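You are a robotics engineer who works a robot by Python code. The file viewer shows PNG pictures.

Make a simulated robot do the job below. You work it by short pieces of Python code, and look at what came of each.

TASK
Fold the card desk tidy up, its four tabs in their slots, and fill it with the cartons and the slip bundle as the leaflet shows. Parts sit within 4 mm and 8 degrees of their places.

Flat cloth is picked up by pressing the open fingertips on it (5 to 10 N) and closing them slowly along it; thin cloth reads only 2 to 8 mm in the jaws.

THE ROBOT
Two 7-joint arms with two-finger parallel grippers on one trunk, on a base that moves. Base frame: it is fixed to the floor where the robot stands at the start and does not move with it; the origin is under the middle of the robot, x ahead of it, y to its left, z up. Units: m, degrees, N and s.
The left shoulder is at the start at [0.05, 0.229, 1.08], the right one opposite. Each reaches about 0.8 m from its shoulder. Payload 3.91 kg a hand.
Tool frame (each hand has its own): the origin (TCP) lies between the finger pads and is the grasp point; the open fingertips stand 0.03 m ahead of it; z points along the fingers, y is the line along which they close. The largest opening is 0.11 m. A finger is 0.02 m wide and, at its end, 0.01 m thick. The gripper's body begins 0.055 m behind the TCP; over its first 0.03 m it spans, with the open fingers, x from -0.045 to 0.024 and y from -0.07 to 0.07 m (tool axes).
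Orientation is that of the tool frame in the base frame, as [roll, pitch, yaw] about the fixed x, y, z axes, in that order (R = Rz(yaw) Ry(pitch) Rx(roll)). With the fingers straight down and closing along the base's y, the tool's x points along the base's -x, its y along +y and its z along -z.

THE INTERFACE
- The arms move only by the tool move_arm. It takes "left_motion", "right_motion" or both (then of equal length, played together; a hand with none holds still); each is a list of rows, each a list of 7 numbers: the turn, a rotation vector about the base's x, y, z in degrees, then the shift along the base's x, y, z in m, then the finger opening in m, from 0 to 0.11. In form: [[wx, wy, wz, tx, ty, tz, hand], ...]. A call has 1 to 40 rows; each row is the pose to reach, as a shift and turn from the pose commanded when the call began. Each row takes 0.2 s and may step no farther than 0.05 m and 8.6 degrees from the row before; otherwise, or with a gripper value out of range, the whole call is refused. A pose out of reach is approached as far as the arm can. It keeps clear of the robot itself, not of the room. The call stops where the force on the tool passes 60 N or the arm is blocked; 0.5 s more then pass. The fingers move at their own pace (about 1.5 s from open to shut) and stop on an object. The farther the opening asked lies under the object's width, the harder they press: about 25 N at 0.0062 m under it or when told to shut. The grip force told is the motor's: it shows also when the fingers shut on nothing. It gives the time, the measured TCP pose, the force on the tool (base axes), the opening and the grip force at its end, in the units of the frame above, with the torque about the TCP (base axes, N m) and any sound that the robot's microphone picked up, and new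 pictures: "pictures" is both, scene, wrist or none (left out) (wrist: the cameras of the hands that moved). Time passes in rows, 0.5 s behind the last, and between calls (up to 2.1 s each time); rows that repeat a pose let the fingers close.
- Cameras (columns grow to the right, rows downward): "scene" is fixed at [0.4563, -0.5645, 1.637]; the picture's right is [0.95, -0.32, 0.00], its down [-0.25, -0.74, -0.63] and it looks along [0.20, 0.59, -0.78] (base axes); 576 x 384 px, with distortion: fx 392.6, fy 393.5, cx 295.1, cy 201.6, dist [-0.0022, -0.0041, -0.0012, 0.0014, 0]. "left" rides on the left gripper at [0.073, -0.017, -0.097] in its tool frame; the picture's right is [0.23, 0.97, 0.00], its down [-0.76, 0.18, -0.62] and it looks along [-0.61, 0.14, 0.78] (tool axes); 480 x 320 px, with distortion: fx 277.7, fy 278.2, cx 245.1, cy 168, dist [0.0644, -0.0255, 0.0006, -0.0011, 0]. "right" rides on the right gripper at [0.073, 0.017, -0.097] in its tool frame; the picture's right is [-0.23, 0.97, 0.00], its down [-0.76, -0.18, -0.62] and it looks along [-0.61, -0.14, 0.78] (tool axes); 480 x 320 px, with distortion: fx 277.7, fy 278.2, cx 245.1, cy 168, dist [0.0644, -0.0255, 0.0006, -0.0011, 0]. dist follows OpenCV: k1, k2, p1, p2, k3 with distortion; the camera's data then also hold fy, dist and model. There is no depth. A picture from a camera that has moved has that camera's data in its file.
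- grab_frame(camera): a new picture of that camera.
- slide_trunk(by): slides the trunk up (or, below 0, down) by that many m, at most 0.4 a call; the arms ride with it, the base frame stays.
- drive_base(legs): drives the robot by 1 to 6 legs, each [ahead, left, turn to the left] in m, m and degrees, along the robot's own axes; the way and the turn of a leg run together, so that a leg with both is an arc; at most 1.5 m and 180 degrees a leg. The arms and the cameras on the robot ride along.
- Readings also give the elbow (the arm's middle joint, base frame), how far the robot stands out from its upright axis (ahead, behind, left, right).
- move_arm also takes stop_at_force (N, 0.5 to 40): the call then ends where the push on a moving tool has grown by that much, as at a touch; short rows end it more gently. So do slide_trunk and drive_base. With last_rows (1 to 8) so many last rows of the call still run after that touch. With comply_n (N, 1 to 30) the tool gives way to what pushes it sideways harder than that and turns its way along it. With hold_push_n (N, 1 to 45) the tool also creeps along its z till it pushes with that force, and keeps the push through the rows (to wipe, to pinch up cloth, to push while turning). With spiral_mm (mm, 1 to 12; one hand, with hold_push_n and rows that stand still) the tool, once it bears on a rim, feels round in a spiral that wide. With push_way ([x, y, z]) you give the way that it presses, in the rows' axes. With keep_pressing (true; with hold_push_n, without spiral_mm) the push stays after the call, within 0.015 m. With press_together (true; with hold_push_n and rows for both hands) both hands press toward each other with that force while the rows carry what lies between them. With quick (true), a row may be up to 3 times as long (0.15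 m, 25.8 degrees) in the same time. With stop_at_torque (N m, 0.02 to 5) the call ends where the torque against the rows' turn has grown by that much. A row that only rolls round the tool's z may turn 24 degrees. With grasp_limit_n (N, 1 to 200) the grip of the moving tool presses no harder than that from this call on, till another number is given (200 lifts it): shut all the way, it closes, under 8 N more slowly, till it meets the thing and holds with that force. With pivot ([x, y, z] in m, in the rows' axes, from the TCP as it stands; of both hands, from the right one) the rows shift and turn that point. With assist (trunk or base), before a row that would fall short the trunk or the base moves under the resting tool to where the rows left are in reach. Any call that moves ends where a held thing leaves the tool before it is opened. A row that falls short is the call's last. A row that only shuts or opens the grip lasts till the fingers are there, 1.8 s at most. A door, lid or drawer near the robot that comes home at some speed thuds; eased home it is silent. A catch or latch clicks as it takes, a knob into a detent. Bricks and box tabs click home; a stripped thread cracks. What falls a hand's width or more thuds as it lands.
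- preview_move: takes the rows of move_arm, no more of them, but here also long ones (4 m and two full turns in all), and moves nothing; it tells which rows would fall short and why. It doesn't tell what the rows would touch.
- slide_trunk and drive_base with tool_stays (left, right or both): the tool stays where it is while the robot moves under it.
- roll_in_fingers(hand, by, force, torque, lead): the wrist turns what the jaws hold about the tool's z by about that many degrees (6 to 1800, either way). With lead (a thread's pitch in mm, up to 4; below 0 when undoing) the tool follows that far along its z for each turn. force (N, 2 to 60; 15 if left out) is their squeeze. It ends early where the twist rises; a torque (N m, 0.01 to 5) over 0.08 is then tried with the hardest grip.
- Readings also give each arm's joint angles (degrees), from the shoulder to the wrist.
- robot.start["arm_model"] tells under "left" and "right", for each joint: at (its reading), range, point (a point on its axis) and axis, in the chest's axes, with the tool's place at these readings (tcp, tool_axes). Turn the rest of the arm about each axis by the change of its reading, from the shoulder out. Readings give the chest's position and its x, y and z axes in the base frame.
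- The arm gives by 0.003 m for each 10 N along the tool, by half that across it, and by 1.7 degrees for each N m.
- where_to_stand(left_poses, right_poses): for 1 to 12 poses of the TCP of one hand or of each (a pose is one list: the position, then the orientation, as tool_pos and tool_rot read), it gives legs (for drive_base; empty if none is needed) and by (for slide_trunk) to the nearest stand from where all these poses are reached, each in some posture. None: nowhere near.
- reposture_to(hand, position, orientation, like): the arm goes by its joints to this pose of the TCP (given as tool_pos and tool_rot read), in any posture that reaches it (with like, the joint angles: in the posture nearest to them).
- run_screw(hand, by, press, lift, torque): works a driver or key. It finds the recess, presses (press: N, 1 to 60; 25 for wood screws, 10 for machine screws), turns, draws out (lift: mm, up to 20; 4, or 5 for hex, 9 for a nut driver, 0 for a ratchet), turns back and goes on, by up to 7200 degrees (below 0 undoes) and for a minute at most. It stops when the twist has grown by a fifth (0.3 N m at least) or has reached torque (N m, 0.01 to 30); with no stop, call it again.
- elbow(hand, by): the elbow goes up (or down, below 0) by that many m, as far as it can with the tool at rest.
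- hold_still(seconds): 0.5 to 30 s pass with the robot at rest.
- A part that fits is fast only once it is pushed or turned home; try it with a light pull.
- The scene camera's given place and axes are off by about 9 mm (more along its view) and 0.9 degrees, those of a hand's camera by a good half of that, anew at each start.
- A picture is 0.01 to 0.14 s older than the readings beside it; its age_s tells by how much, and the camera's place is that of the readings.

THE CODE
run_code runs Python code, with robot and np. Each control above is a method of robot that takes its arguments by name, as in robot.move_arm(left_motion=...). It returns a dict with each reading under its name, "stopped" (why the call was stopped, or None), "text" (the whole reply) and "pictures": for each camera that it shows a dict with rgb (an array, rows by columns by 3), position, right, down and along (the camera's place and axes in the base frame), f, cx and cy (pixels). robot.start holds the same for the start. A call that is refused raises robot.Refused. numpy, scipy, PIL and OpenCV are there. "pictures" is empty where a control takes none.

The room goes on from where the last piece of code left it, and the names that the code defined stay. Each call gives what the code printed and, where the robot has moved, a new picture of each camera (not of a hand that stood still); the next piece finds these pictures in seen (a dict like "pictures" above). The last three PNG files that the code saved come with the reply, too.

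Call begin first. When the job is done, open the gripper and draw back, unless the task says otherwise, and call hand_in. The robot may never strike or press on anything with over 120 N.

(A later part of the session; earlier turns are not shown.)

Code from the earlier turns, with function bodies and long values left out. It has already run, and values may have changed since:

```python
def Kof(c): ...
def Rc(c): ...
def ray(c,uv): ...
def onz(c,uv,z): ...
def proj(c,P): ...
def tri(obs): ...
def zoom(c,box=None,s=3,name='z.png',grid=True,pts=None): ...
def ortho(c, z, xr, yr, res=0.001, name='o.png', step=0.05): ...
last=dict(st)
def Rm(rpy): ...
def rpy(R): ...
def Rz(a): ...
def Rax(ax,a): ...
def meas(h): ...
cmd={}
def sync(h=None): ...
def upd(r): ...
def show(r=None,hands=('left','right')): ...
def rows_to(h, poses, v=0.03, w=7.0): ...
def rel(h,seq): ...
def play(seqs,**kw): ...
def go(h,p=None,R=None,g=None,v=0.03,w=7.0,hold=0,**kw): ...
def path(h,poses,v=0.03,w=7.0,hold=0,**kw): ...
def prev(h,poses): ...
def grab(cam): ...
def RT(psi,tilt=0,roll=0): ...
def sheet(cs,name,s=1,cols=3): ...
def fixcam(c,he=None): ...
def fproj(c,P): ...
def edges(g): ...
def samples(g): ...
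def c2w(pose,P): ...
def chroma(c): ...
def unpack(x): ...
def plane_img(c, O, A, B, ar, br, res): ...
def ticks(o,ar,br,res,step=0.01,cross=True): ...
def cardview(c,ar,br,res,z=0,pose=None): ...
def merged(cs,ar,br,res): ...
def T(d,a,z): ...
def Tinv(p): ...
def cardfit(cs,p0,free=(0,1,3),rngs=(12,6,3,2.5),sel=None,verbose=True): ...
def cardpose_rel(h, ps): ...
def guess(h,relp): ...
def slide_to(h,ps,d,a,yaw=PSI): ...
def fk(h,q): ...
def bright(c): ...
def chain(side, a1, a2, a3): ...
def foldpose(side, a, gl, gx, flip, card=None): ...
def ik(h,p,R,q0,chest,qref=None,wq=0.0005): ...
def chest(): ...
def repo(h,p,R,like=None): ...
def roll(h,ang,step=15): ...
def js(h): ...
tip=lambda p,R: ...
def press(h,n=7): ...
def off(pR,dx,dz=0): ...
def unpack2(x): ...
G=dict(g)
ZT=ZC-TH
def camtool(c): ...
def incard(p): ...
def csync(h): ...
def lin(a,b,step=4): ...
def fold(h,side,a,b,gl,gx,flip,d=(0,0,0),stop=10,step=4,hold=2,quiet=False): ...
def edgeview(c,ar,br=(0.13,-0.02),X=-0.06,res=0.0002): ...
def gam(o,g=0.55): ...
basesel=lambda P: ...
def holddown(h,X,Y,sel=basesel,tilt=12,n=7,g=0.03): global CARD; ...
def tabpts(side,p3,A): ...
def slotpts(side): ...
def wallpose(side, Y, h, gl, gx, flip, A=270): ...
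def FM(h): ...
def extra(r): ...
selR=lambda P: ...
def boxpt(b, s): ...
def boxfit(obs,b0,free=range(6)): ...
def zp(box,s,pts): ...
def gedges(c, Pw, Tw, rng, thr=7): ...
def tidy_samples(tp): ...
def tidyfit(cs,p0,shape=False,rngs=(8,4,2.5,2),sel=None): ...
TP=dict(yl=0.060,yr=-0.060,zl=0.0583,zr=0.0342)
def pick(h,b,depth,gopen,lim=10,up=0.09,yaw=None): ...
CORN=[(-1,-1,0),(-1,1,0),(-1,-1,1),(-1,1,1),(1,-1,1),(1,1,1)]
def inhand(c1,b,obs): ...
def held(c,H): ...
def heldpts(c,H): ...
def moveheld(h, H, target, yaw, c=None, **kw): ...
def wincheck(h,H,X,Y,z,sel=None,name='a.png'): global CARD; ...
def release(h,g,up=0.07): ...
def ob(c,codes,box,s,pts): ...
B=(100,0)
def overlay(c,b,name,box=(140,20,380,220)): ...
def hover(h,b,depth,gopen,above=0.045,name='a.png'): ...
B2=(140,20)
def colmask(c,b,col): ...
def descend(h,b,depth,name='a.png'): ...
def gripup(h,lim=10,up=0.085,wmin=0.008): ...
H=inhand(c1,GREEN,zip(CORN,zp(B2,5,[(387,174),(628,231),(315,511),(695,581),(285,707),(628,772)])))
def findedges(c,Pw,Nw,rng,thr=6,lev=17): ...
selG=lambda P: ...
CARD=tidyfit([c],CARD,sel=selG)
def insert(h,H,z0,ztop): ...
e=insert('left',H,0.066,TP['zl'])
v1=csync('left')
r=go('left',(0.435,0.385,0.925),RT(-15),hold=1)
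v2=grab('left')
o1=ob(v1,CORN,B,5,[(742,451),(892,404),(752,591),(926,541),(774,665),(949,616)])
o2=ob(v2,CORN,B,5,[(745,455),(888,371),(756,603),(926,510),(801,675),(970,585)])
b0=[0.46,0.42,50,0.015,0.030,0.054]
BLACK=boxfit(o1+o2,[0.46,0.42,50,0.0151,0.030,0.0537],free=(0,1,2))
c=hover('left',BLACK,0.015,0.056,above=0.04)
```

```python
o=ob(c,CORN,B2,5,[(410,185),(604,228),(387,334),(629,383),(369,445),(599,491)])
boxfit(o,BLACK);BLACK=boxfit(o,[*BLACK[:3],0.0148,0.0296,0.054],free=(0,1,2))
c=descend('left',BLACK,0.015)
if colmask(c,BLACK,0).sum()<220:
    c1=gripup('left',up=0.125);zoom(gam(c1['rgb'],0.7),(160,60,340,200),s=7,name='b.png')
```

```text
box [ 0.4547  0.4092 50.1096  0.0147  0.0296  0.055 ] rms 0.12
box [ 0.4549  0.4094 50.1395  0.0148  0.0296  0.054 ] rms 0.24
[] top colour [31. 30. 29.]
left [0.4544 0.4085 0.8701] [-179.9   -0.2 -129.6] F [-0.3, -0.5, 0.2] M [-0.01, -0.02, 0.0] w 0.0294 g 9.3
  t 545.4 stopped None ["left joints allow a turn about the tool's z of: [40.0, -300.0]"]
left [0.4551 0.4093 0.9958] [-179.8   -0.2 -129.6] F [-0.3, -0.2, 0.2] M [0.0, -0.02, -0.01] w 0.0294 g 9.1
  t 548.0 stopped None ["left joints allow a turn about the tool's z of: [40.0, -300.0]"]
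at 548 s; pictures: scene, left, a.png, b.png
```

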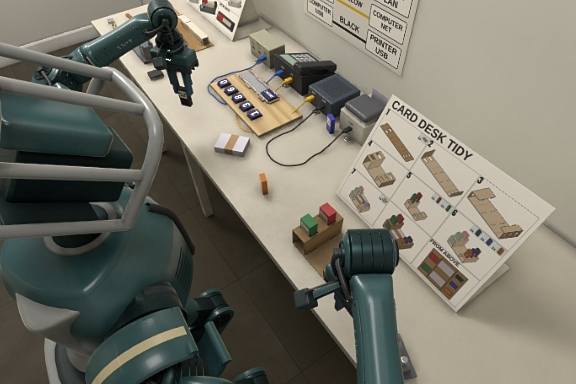

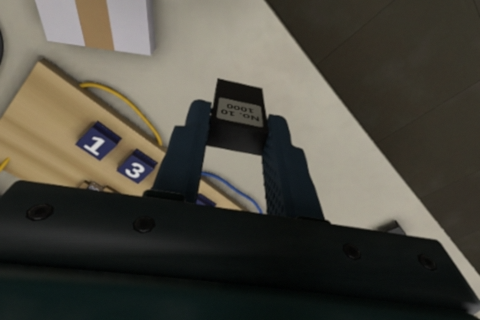

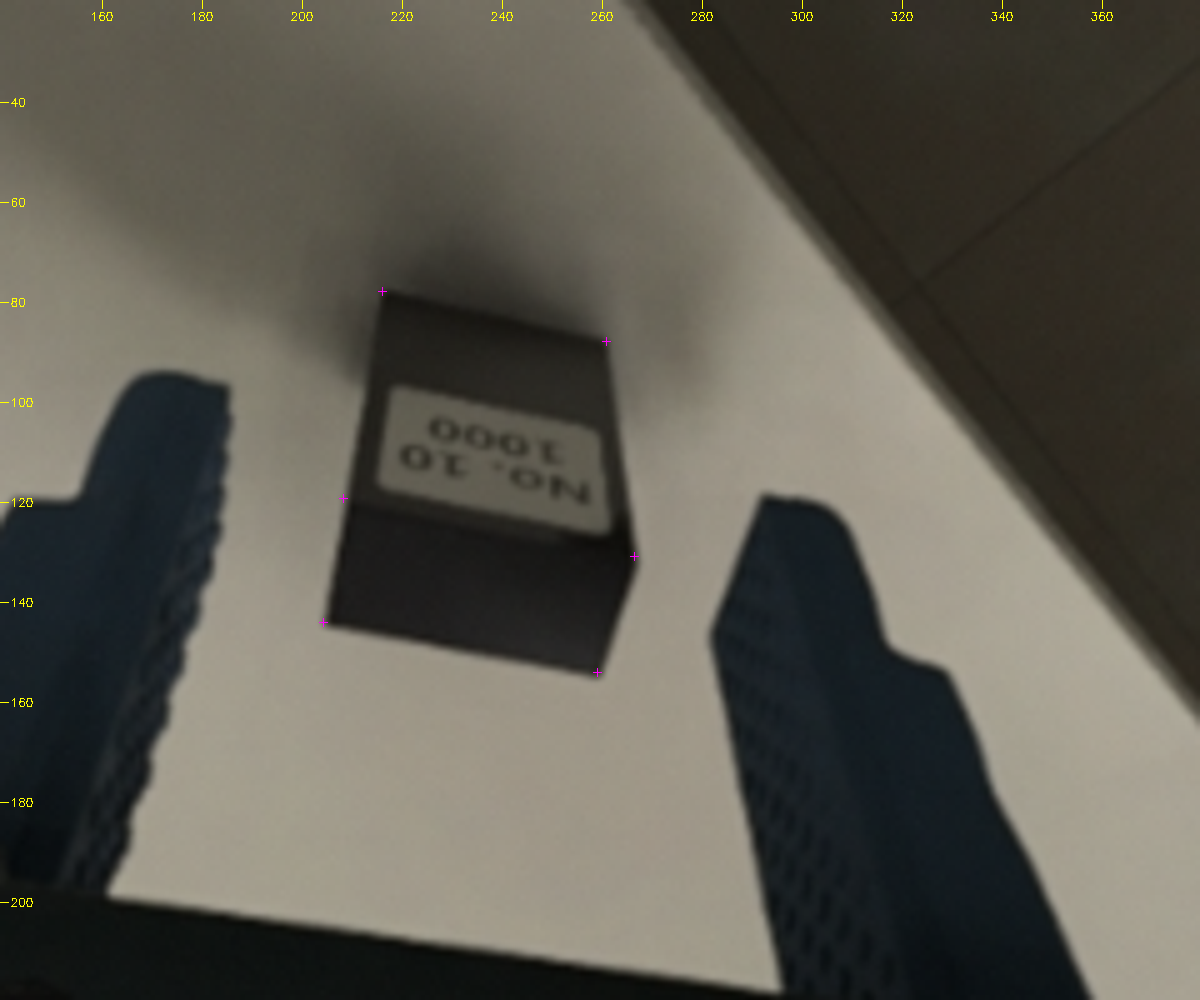

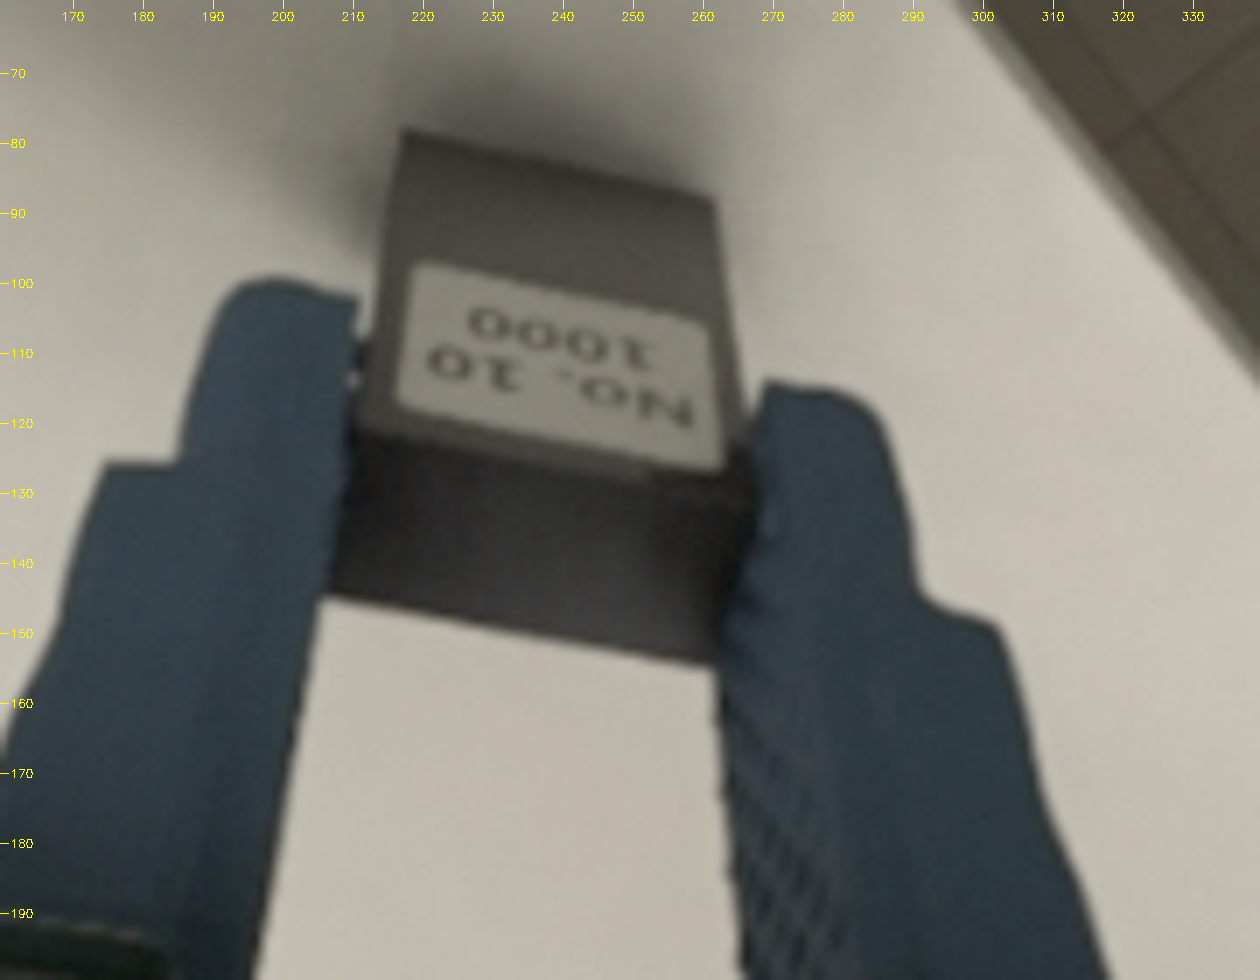

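```python
B3=(160,60)
H=inhand(c1,BLACK,zip([CORN[i] for i in(0,1,2,4,5)],zp(B3,7,[(402,127),(715,197),(355,428),(324,597),(708,667)])))
r=go('right',(0.58,-0.42,1.06),RT(12))
W=(G['Rv'],TP['yr'])
r=go('left',(0.58,0.10,1.0),RT(25));
q=c2w(CARD,[W[0],W[1],0.125]);print(prev('left',[(q+[0,0,0.069],RT(17)),(q+[0,0,0.069-0.125],RT(17))]))
r=moveheld('left',H,q,CARD[3],hold=1);js('left')
r=moveheld('left',H,c2w(CARD,[W[0],W[1],0.055]),CARD[3],v=0.015,hold=2)
selK=lambda P:(P[:,1]<0)&(P[:,0]<0.032)
c=grab('left');ps=tidyfit([c],CARD,sel=selK);CARD=ps
r=moveheld('left',H,c2w(ps,[W[0],W[1],0.041]),ps[3],c=c,v=0.005,hold=2)
c,ps,e,rv=wincheck('left',H,*W,0.041,sel=selK)
```

```text
box [ 0.4543  0.4101 50.6587  0.0148  0.0296  0.054 ] rms 0.42
every row is in reach
left [101.1, -14.9, -84.9, 44.0, -83.9, 99.2, -115.5] [0.5337, 0.0321, 1.1367] chest z 1.0789
tidy [ 0.6947 -0.1277  0.8033 16.7093]  n 22 med 0.2
tidy [ 0.6936 -0.1269  0.8033 16.9235]  n 21 med 0.18
bottom in tidy [ 0.0378 -0.0597  0.0403] err [ 0.0008  0.0003 -0.0007] rot [ 0.05  0.13 -0.4 ]
at 557 s; pictures: scene, right, left, a.png
```

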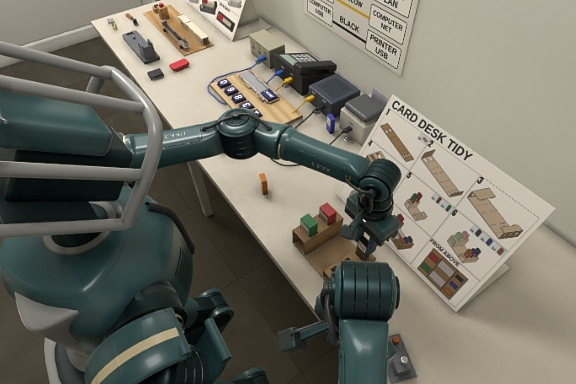

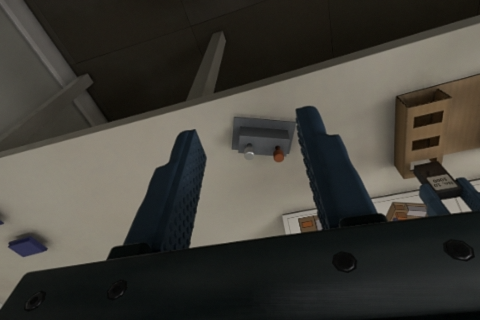

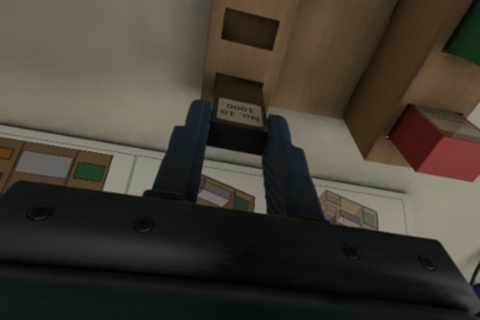

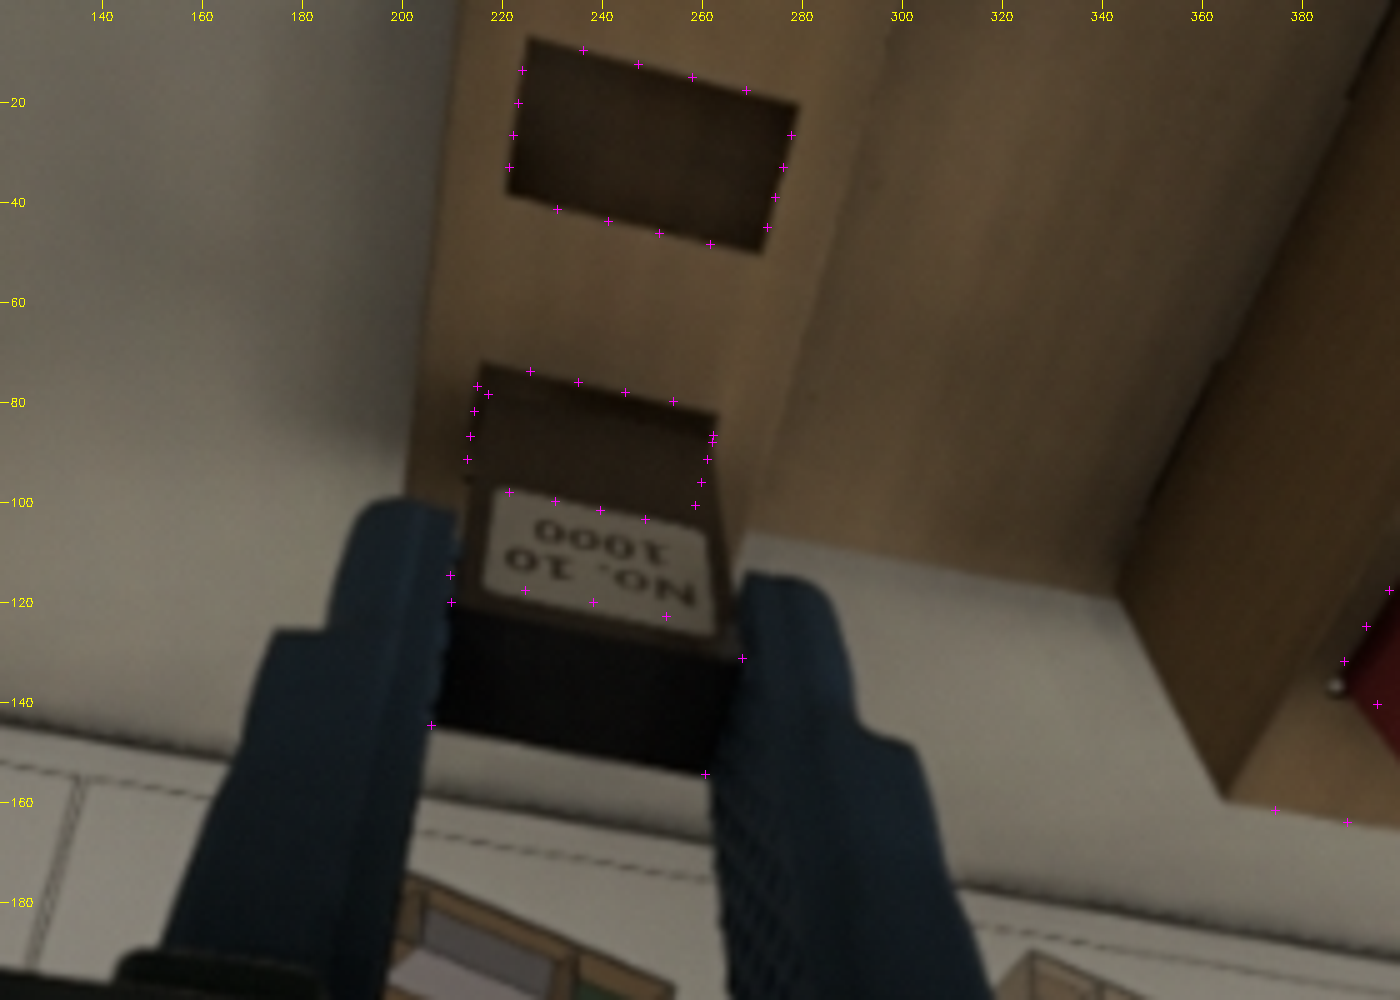

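```python
def nudge(h,dx,dy,dz,dyaw=0):
    p,R=cmd[h];return go(h,p+Rz(CARD[3])@[dx,dy,dz],Rz(dyaw)@R,v=0.002,hold=2)
nudge('left',-0.0007,-0.0003,-0.003,0.3)
c,ps,e,rv=wincheck('left',H,*W,0.0375,sel=selK)
if max(abs(e[0]-W[0]),abs(e[1]-W[1]))<0.0008:
    e=insert('left',H,0.0375,TP['zr'])
    if abs(e[2])<0.003: release('left',0.042,up=0.12)
```

```text
tidy [ 0.6945 -0.1273  0.8033 16.8736]  n 22 med 0.18
bottom in tidy [ 0.0373 -0.0597  0.0366] err [ 0.0002  0.0003 -0.0009] rot [0.06 0.12 0.19]
F [-0.3 -0.6  0. ] M [-0.03 -0.   -0.02] []
F [-0.1 -0.8  0. ] M [-0.01 -0.02 -0.01] []
F [-0.2  0.3 -0.6] M [0.02 0.01 0.02] ["stopped in row 8 (left hand): the force on the tool changed by as much as was asked; the commanded pose now lies on the row's line, as far along as the tool got"]
bottom [ 0.036  -0.0593 -0.0006]
[]
at 569 s; pictures: scene, left, a.png, b.png
```

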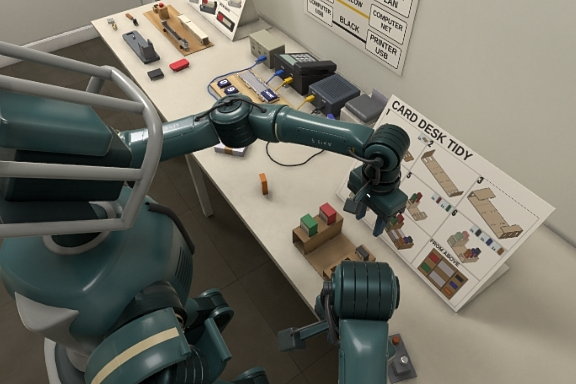

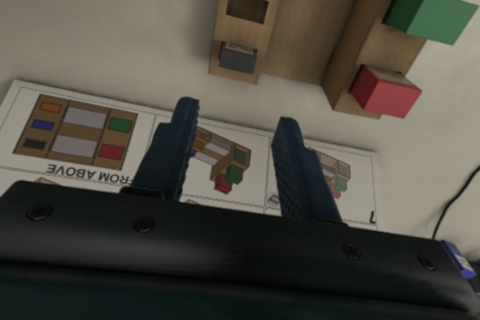

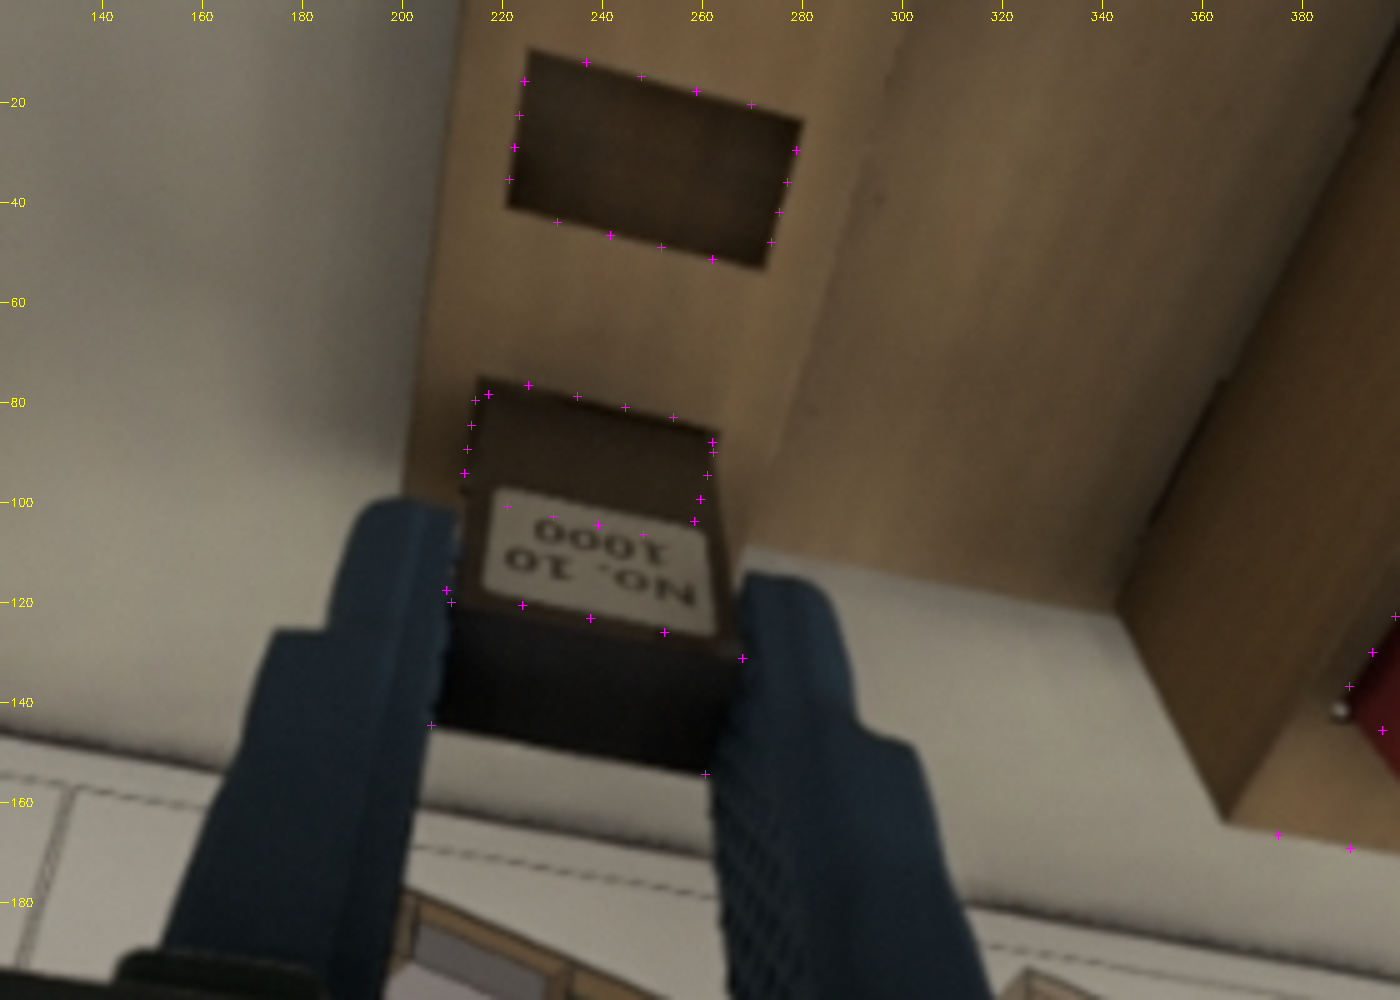

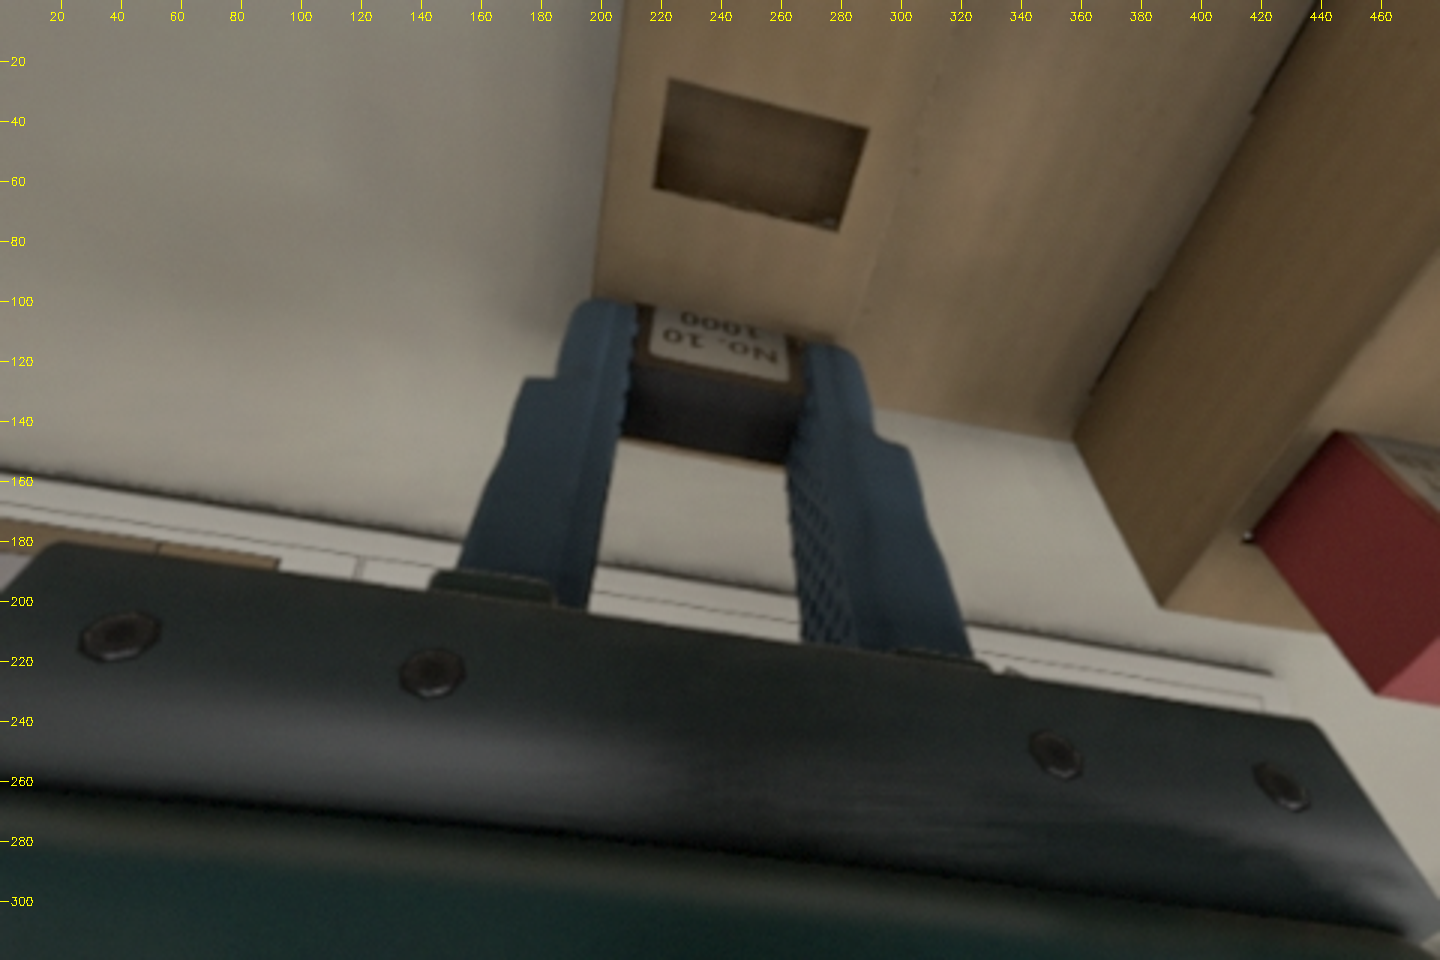

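```python
r=go('left',(0.68,0.05,1.01),RT(15),g=0.08)
print(prev('left',[((0.76,0.26,0.97),RT(5,12))]))
r=go('left',(0.76,0.26,0.97),RT(5,12),hold=1);v1=csync('left');js('left')
r=go('left',(0.78,0.25,0.93),RT(25,20),hold=1);v2=grab('left');js('left')
zoom(v1,s=3,name='a.png');zoom(v2,s=3,name='b.png')
```

```text
every row is in reach
left [94.5, 41.8, -82.9, 68.0, -94.7, 89.5, -161.1] [0.428, 0.3057, 1.0997] chest z 1.0789
left [90.6, 41.1, -85.4, 73.4, -105.4, 80.6, -134.2] [0.4352, 0.3044, 1.0848] chest z 1.0789
at 574 s; pictures: scene, left, a.png, b.png
```

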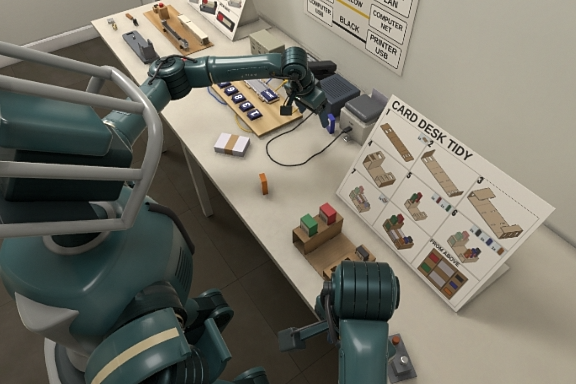

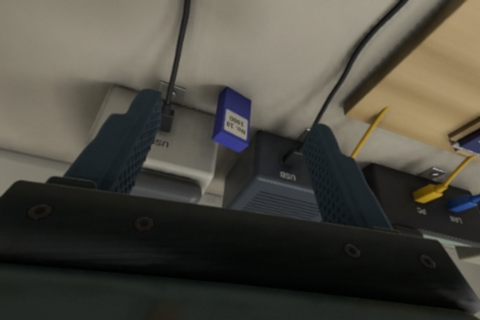

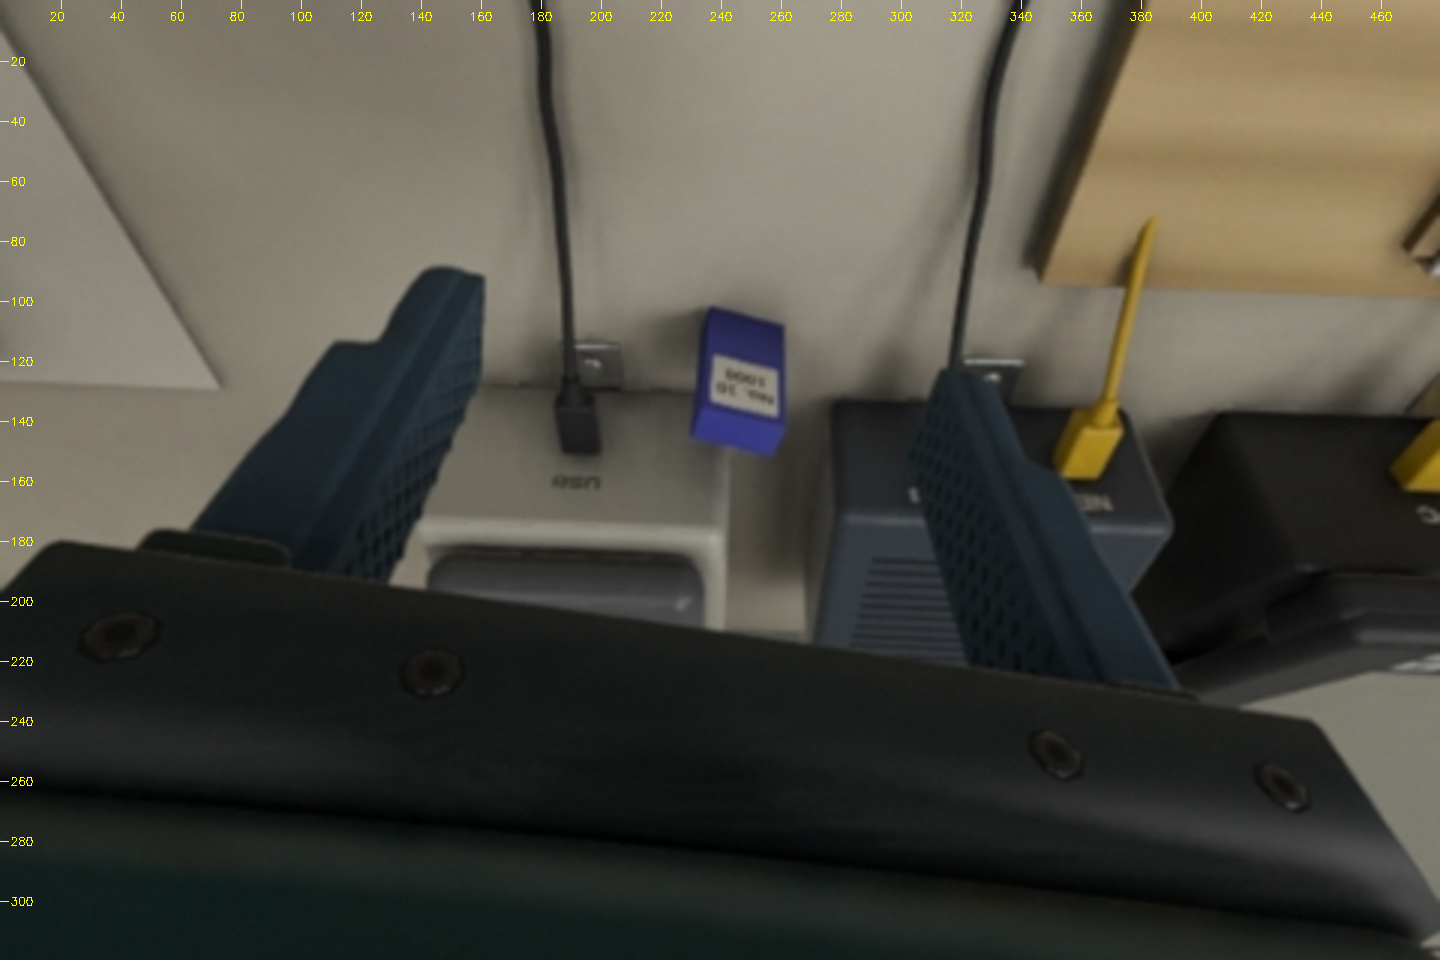

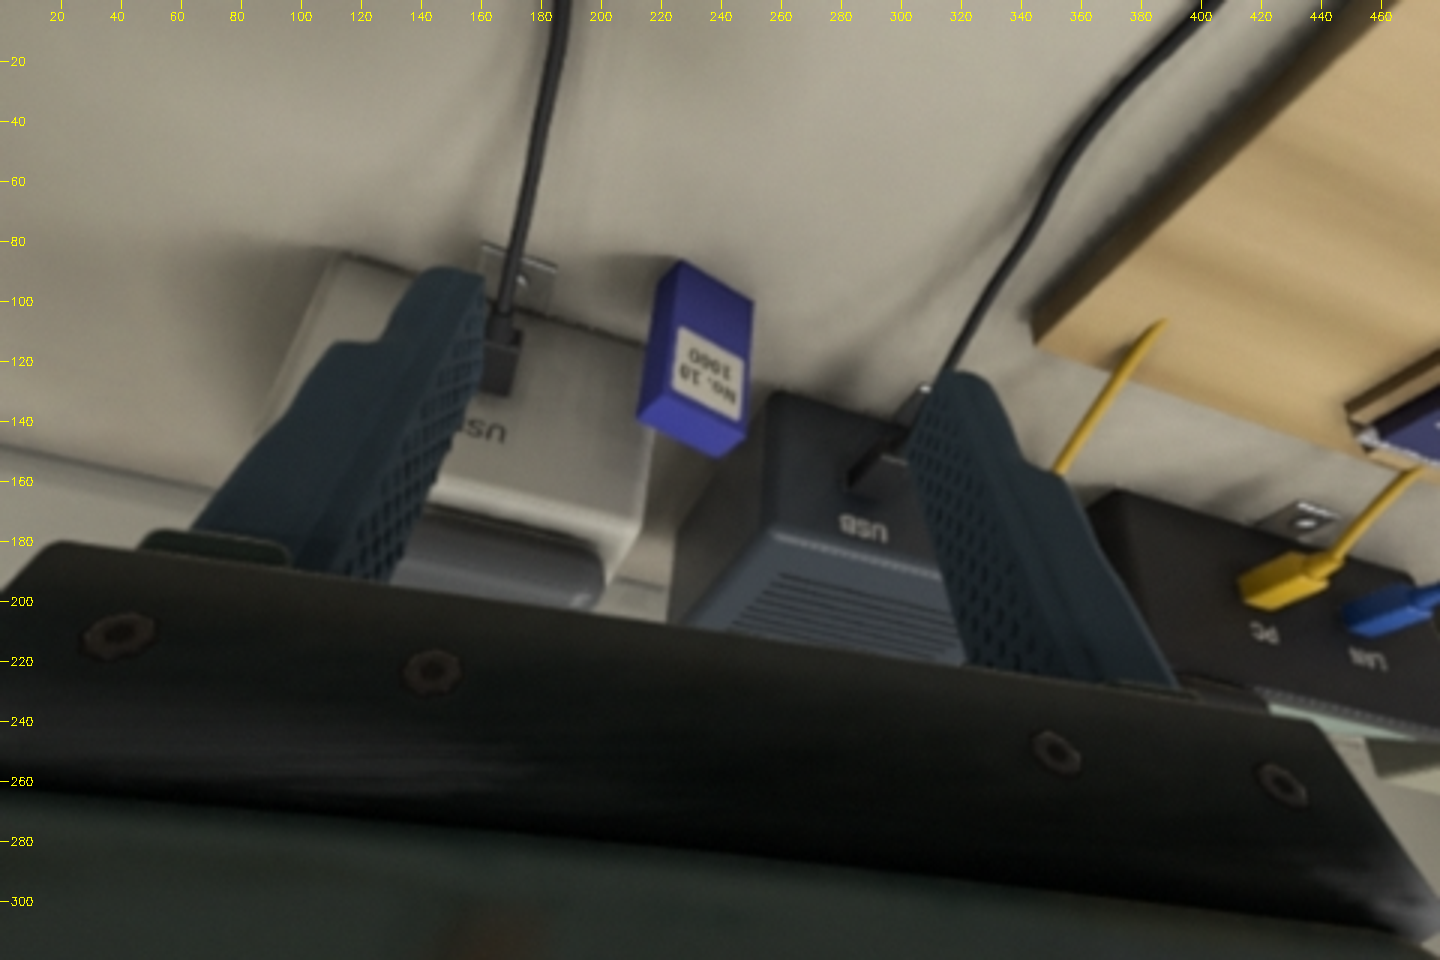

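```python
Z=(0,0)
o1=ob(v1,CORN,Z,3,[(711,305),(785,323),(703,404),(787,422),(691,437),(771,457)])
o2=ob(v2,CORN,Z,3,[(683,259),(755,300),(663,396),(746,438),(637,415),(718,459)])
BLUE=boxfit(o1+o2,[0.87,0.30,0,0.0148,0.0296,0.0545],free=(0,1,2));boxfit(o1+o2,BLUE)
f1,f2=fixcam(v1),fixcam(v2)
print('printer foot',onz(f1,[(190,128),(232,131)],ZT),'router foot',onz(f1,[(277,134)],ZT))
print('router top corner',tri([(f1,(279,171)),(f2,(256,177))]),'printer top',tri([(f1,(240,177)),(f2,(213,175))]))
print('plug',tri([(f1,(192,150)),(f2,(166,131))]))
for tl in(0,15,25):
    R=RT(BLUE[2],tl);p=np.array([BLUE[0],BLUE[1],ZT+0.0545-0.013])-0.03*R[:,2]
    print(tl,prev('left',[(p+[0,0,0.05],R),(p,R)]))
    print(robot.where_to_stand(left_poses=[list(map(float,np.r_[p,rpy(R)])),list(map(float,np.r_[p+[0,0,0.06],rpy(R)]))])['text'])
```

```text
box [0.8616 0.2944 0.6991 0.0148 0.0296 0.0545] rms 0.87
box [0.8612 0.2942 0.7653 0.0151 0.0294 0.0552] rms 0.83
printer foot [[0.9111 0.2361 0.8007]
 [0.8986 0.2869 0.8007]] router foot [0.8848 0.342  0.8007]
router top corner (array([0.8774, 0.3378, 0.868 ]), [array([-0.2,  0.3]), array([ 0.3, -0.3])]) printer top (array([0.8932, 0.2987, 0.8749]), [array([-0.2,  0.3]), array([ 0.3, -0.3])])
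plug (array([0.8864, 0.2436, 0.8572]), [array([ 0.4, -0.5]), array([-0.7,  0.5])])
0 left hand would fall short: row 1, 2 (row 1: joint 7 at its end (1 is at the shoulder); short by 0.042 m and 14.0 degrees; no clear posture reaches the last pose from here; it does with the base 0.2 m ahead and 0.0 to the left; with assist the robot looks for a place from which the rows are in reach)
legs: [[0.15, 0.0, 0.0], [0.0, 0.0, -15.0]]
by: 0.0
15 left hand would fall short: row 1, 2 (row 1: joint 7 at its end (1 is at the shoulder); short by 0.024 m and 7.0 degrees; no clear posture reaches the last pose from here; it does with the base 0.1 m ahead and 0.0 to the left; it does with the tool turned by [21.0, -21.0, 6.0] degrees about the base axes; with assist the robot looks for a place from which the rows are in reach)
legs: [[0.15, 0.0, 0.0]]
by: 0.0
25 left hand would fall short: row 1, 2 (row 1: joint 7 at its end (1 is at the shoulder); short by 0.011 m and 3.0 degrees; another posture of the arm reaches the last pose; with assist the robot looks for a place from which the rows are in reach)
legs: [[0.15, 0.0, 0.0]]
by: 0.0
at 574 s; pictures: scene
```

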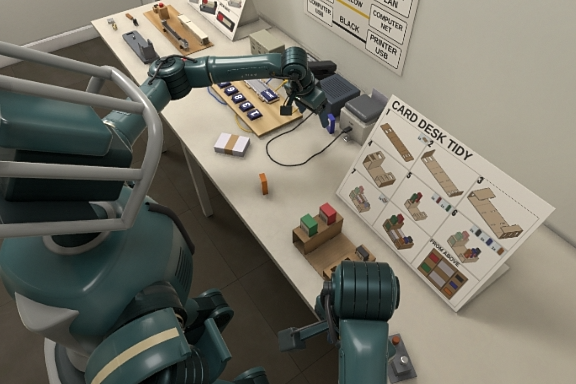

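```python
r=path('left',[((0.74,0.22,1.0),RT(15,20),None),((0.70,0.08,1.02),RT(10,20),None)])
r=upd(robot.drive_base(legs=[[0.02,0.22,0]]));sync();print(r['stopped'],r['robot x, y, heading'],extra(r))
def tpose(b,tilt,depth,above=0,fw=0.003):
    R=RT(b[2],tilt);tipc=np.array([b[0],b[1],ZT+b[5]-depth+above])+Rz(b[2])@[fw,0,0]
    return tipc-0.03*R[:,2],R
p,R=tpose(BLUE,25,0.012)
pa=p-0.05*R[:,2]
print(prev('left',[(pa,R),(p,R),(p+[0,0,0.08],R)]))
r=go('left',pa+[-0.01,0,0.03],R,g=0.044);r=go('left',pa,R,v=0.01,hold=2);c=csync('left');js('left');print(extra(r))
overlay(c,BLUE,'a.png')
```

```text
None [0.2062, 0.0511, 12.1] []
every row is in reach
left [88.4, 18.6, -85.7, 61.4, -106.6, 71.6, -146.6] [0.4827, 0.4263, 1.0763] chest z 1.0829
[]
at 582 s; pictures: scene, right, left, a.png
```

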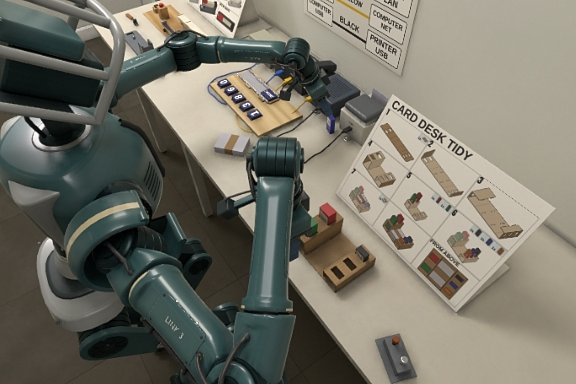

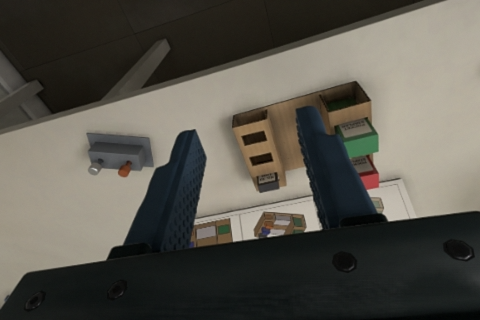

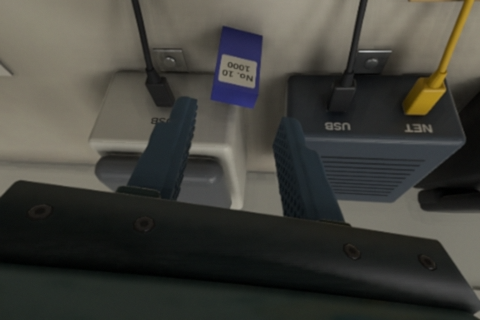

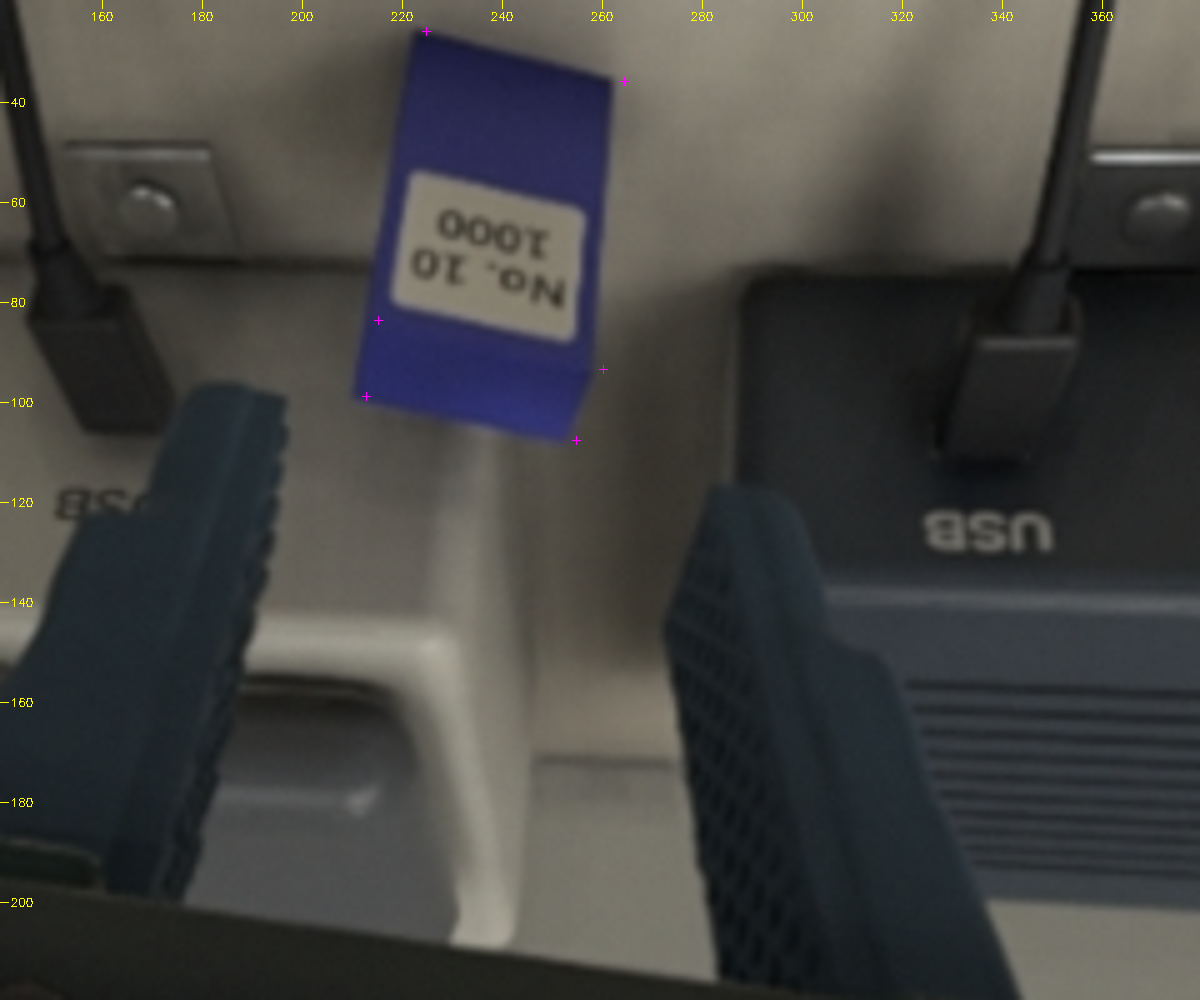

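```python
o=ob(c,[CORN[i] for i in(0,1,3,4,5)],B2,5,[(416,29),(614,80),(593,372),(353,398),(567,442)])
BLUE=boxfit(o,BLUE,free=(0,1,2))
p,R=tpose(BLUE,25,0.012)
r=go('left',p-0.04*R[:,2],R,v=0.01)
r=go('left',p,R,v=0.004,stop_at_force=3,hold=1);c=grab('left');overlay(c,BLUE,'a.png');col=colmask(c,BLUE,0);print(extra(r),col);js('left')
if col[2]>col[0]+20 and not r['stopped']:
    r=go('left',g=0.0,hold=5,grasp_limit_n=10);show(hands=['left']);c1=grab('left')
    r=go('left',p+[-0.002,0,0.012],v=0.004);r=go('left',p+[-0.04,0,0.08],v=0.015,hold=1);show(hands=['left'])
    zoom(gam(c1['rgb'],0.7),(160,40,340,180),s=7,name='b.png')
```

```text
box [0.862  0.293  0.3621 0.0148 0.0296 0.0545] rms 0.35
[] [25. 26. 58.]
left [84.3, 13.6, -86.6, 51.1, -107.1, 66.0, -151.6] [0.4932, 0.4045, 1.0553] chest z 1.0829
left [0.8524 0.2925 0.8696] [-180.    24.7 -179.7] F [-0.1, -0.5, -0.1] M [-0.01, -0.01, 0.03] w 0.0296 g 8.4
  t 587.8 stopped None ["left joints allow a turn about the tool's z of: [20.0, -340.0]"]
left [0.8119 0.2932 0.95  ] [-180.    24.7 -179.7] F [-1.0, 0.9, -0.1] M [0.02, -0.01, -0.02] w 0.0296 g 8.4
  t 590.7 stopped None ["left joints allow a turn about the tool's z of: [30.0, -340.0]"]
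at 591 s; pictures: scene, left, a.png, b.png
```

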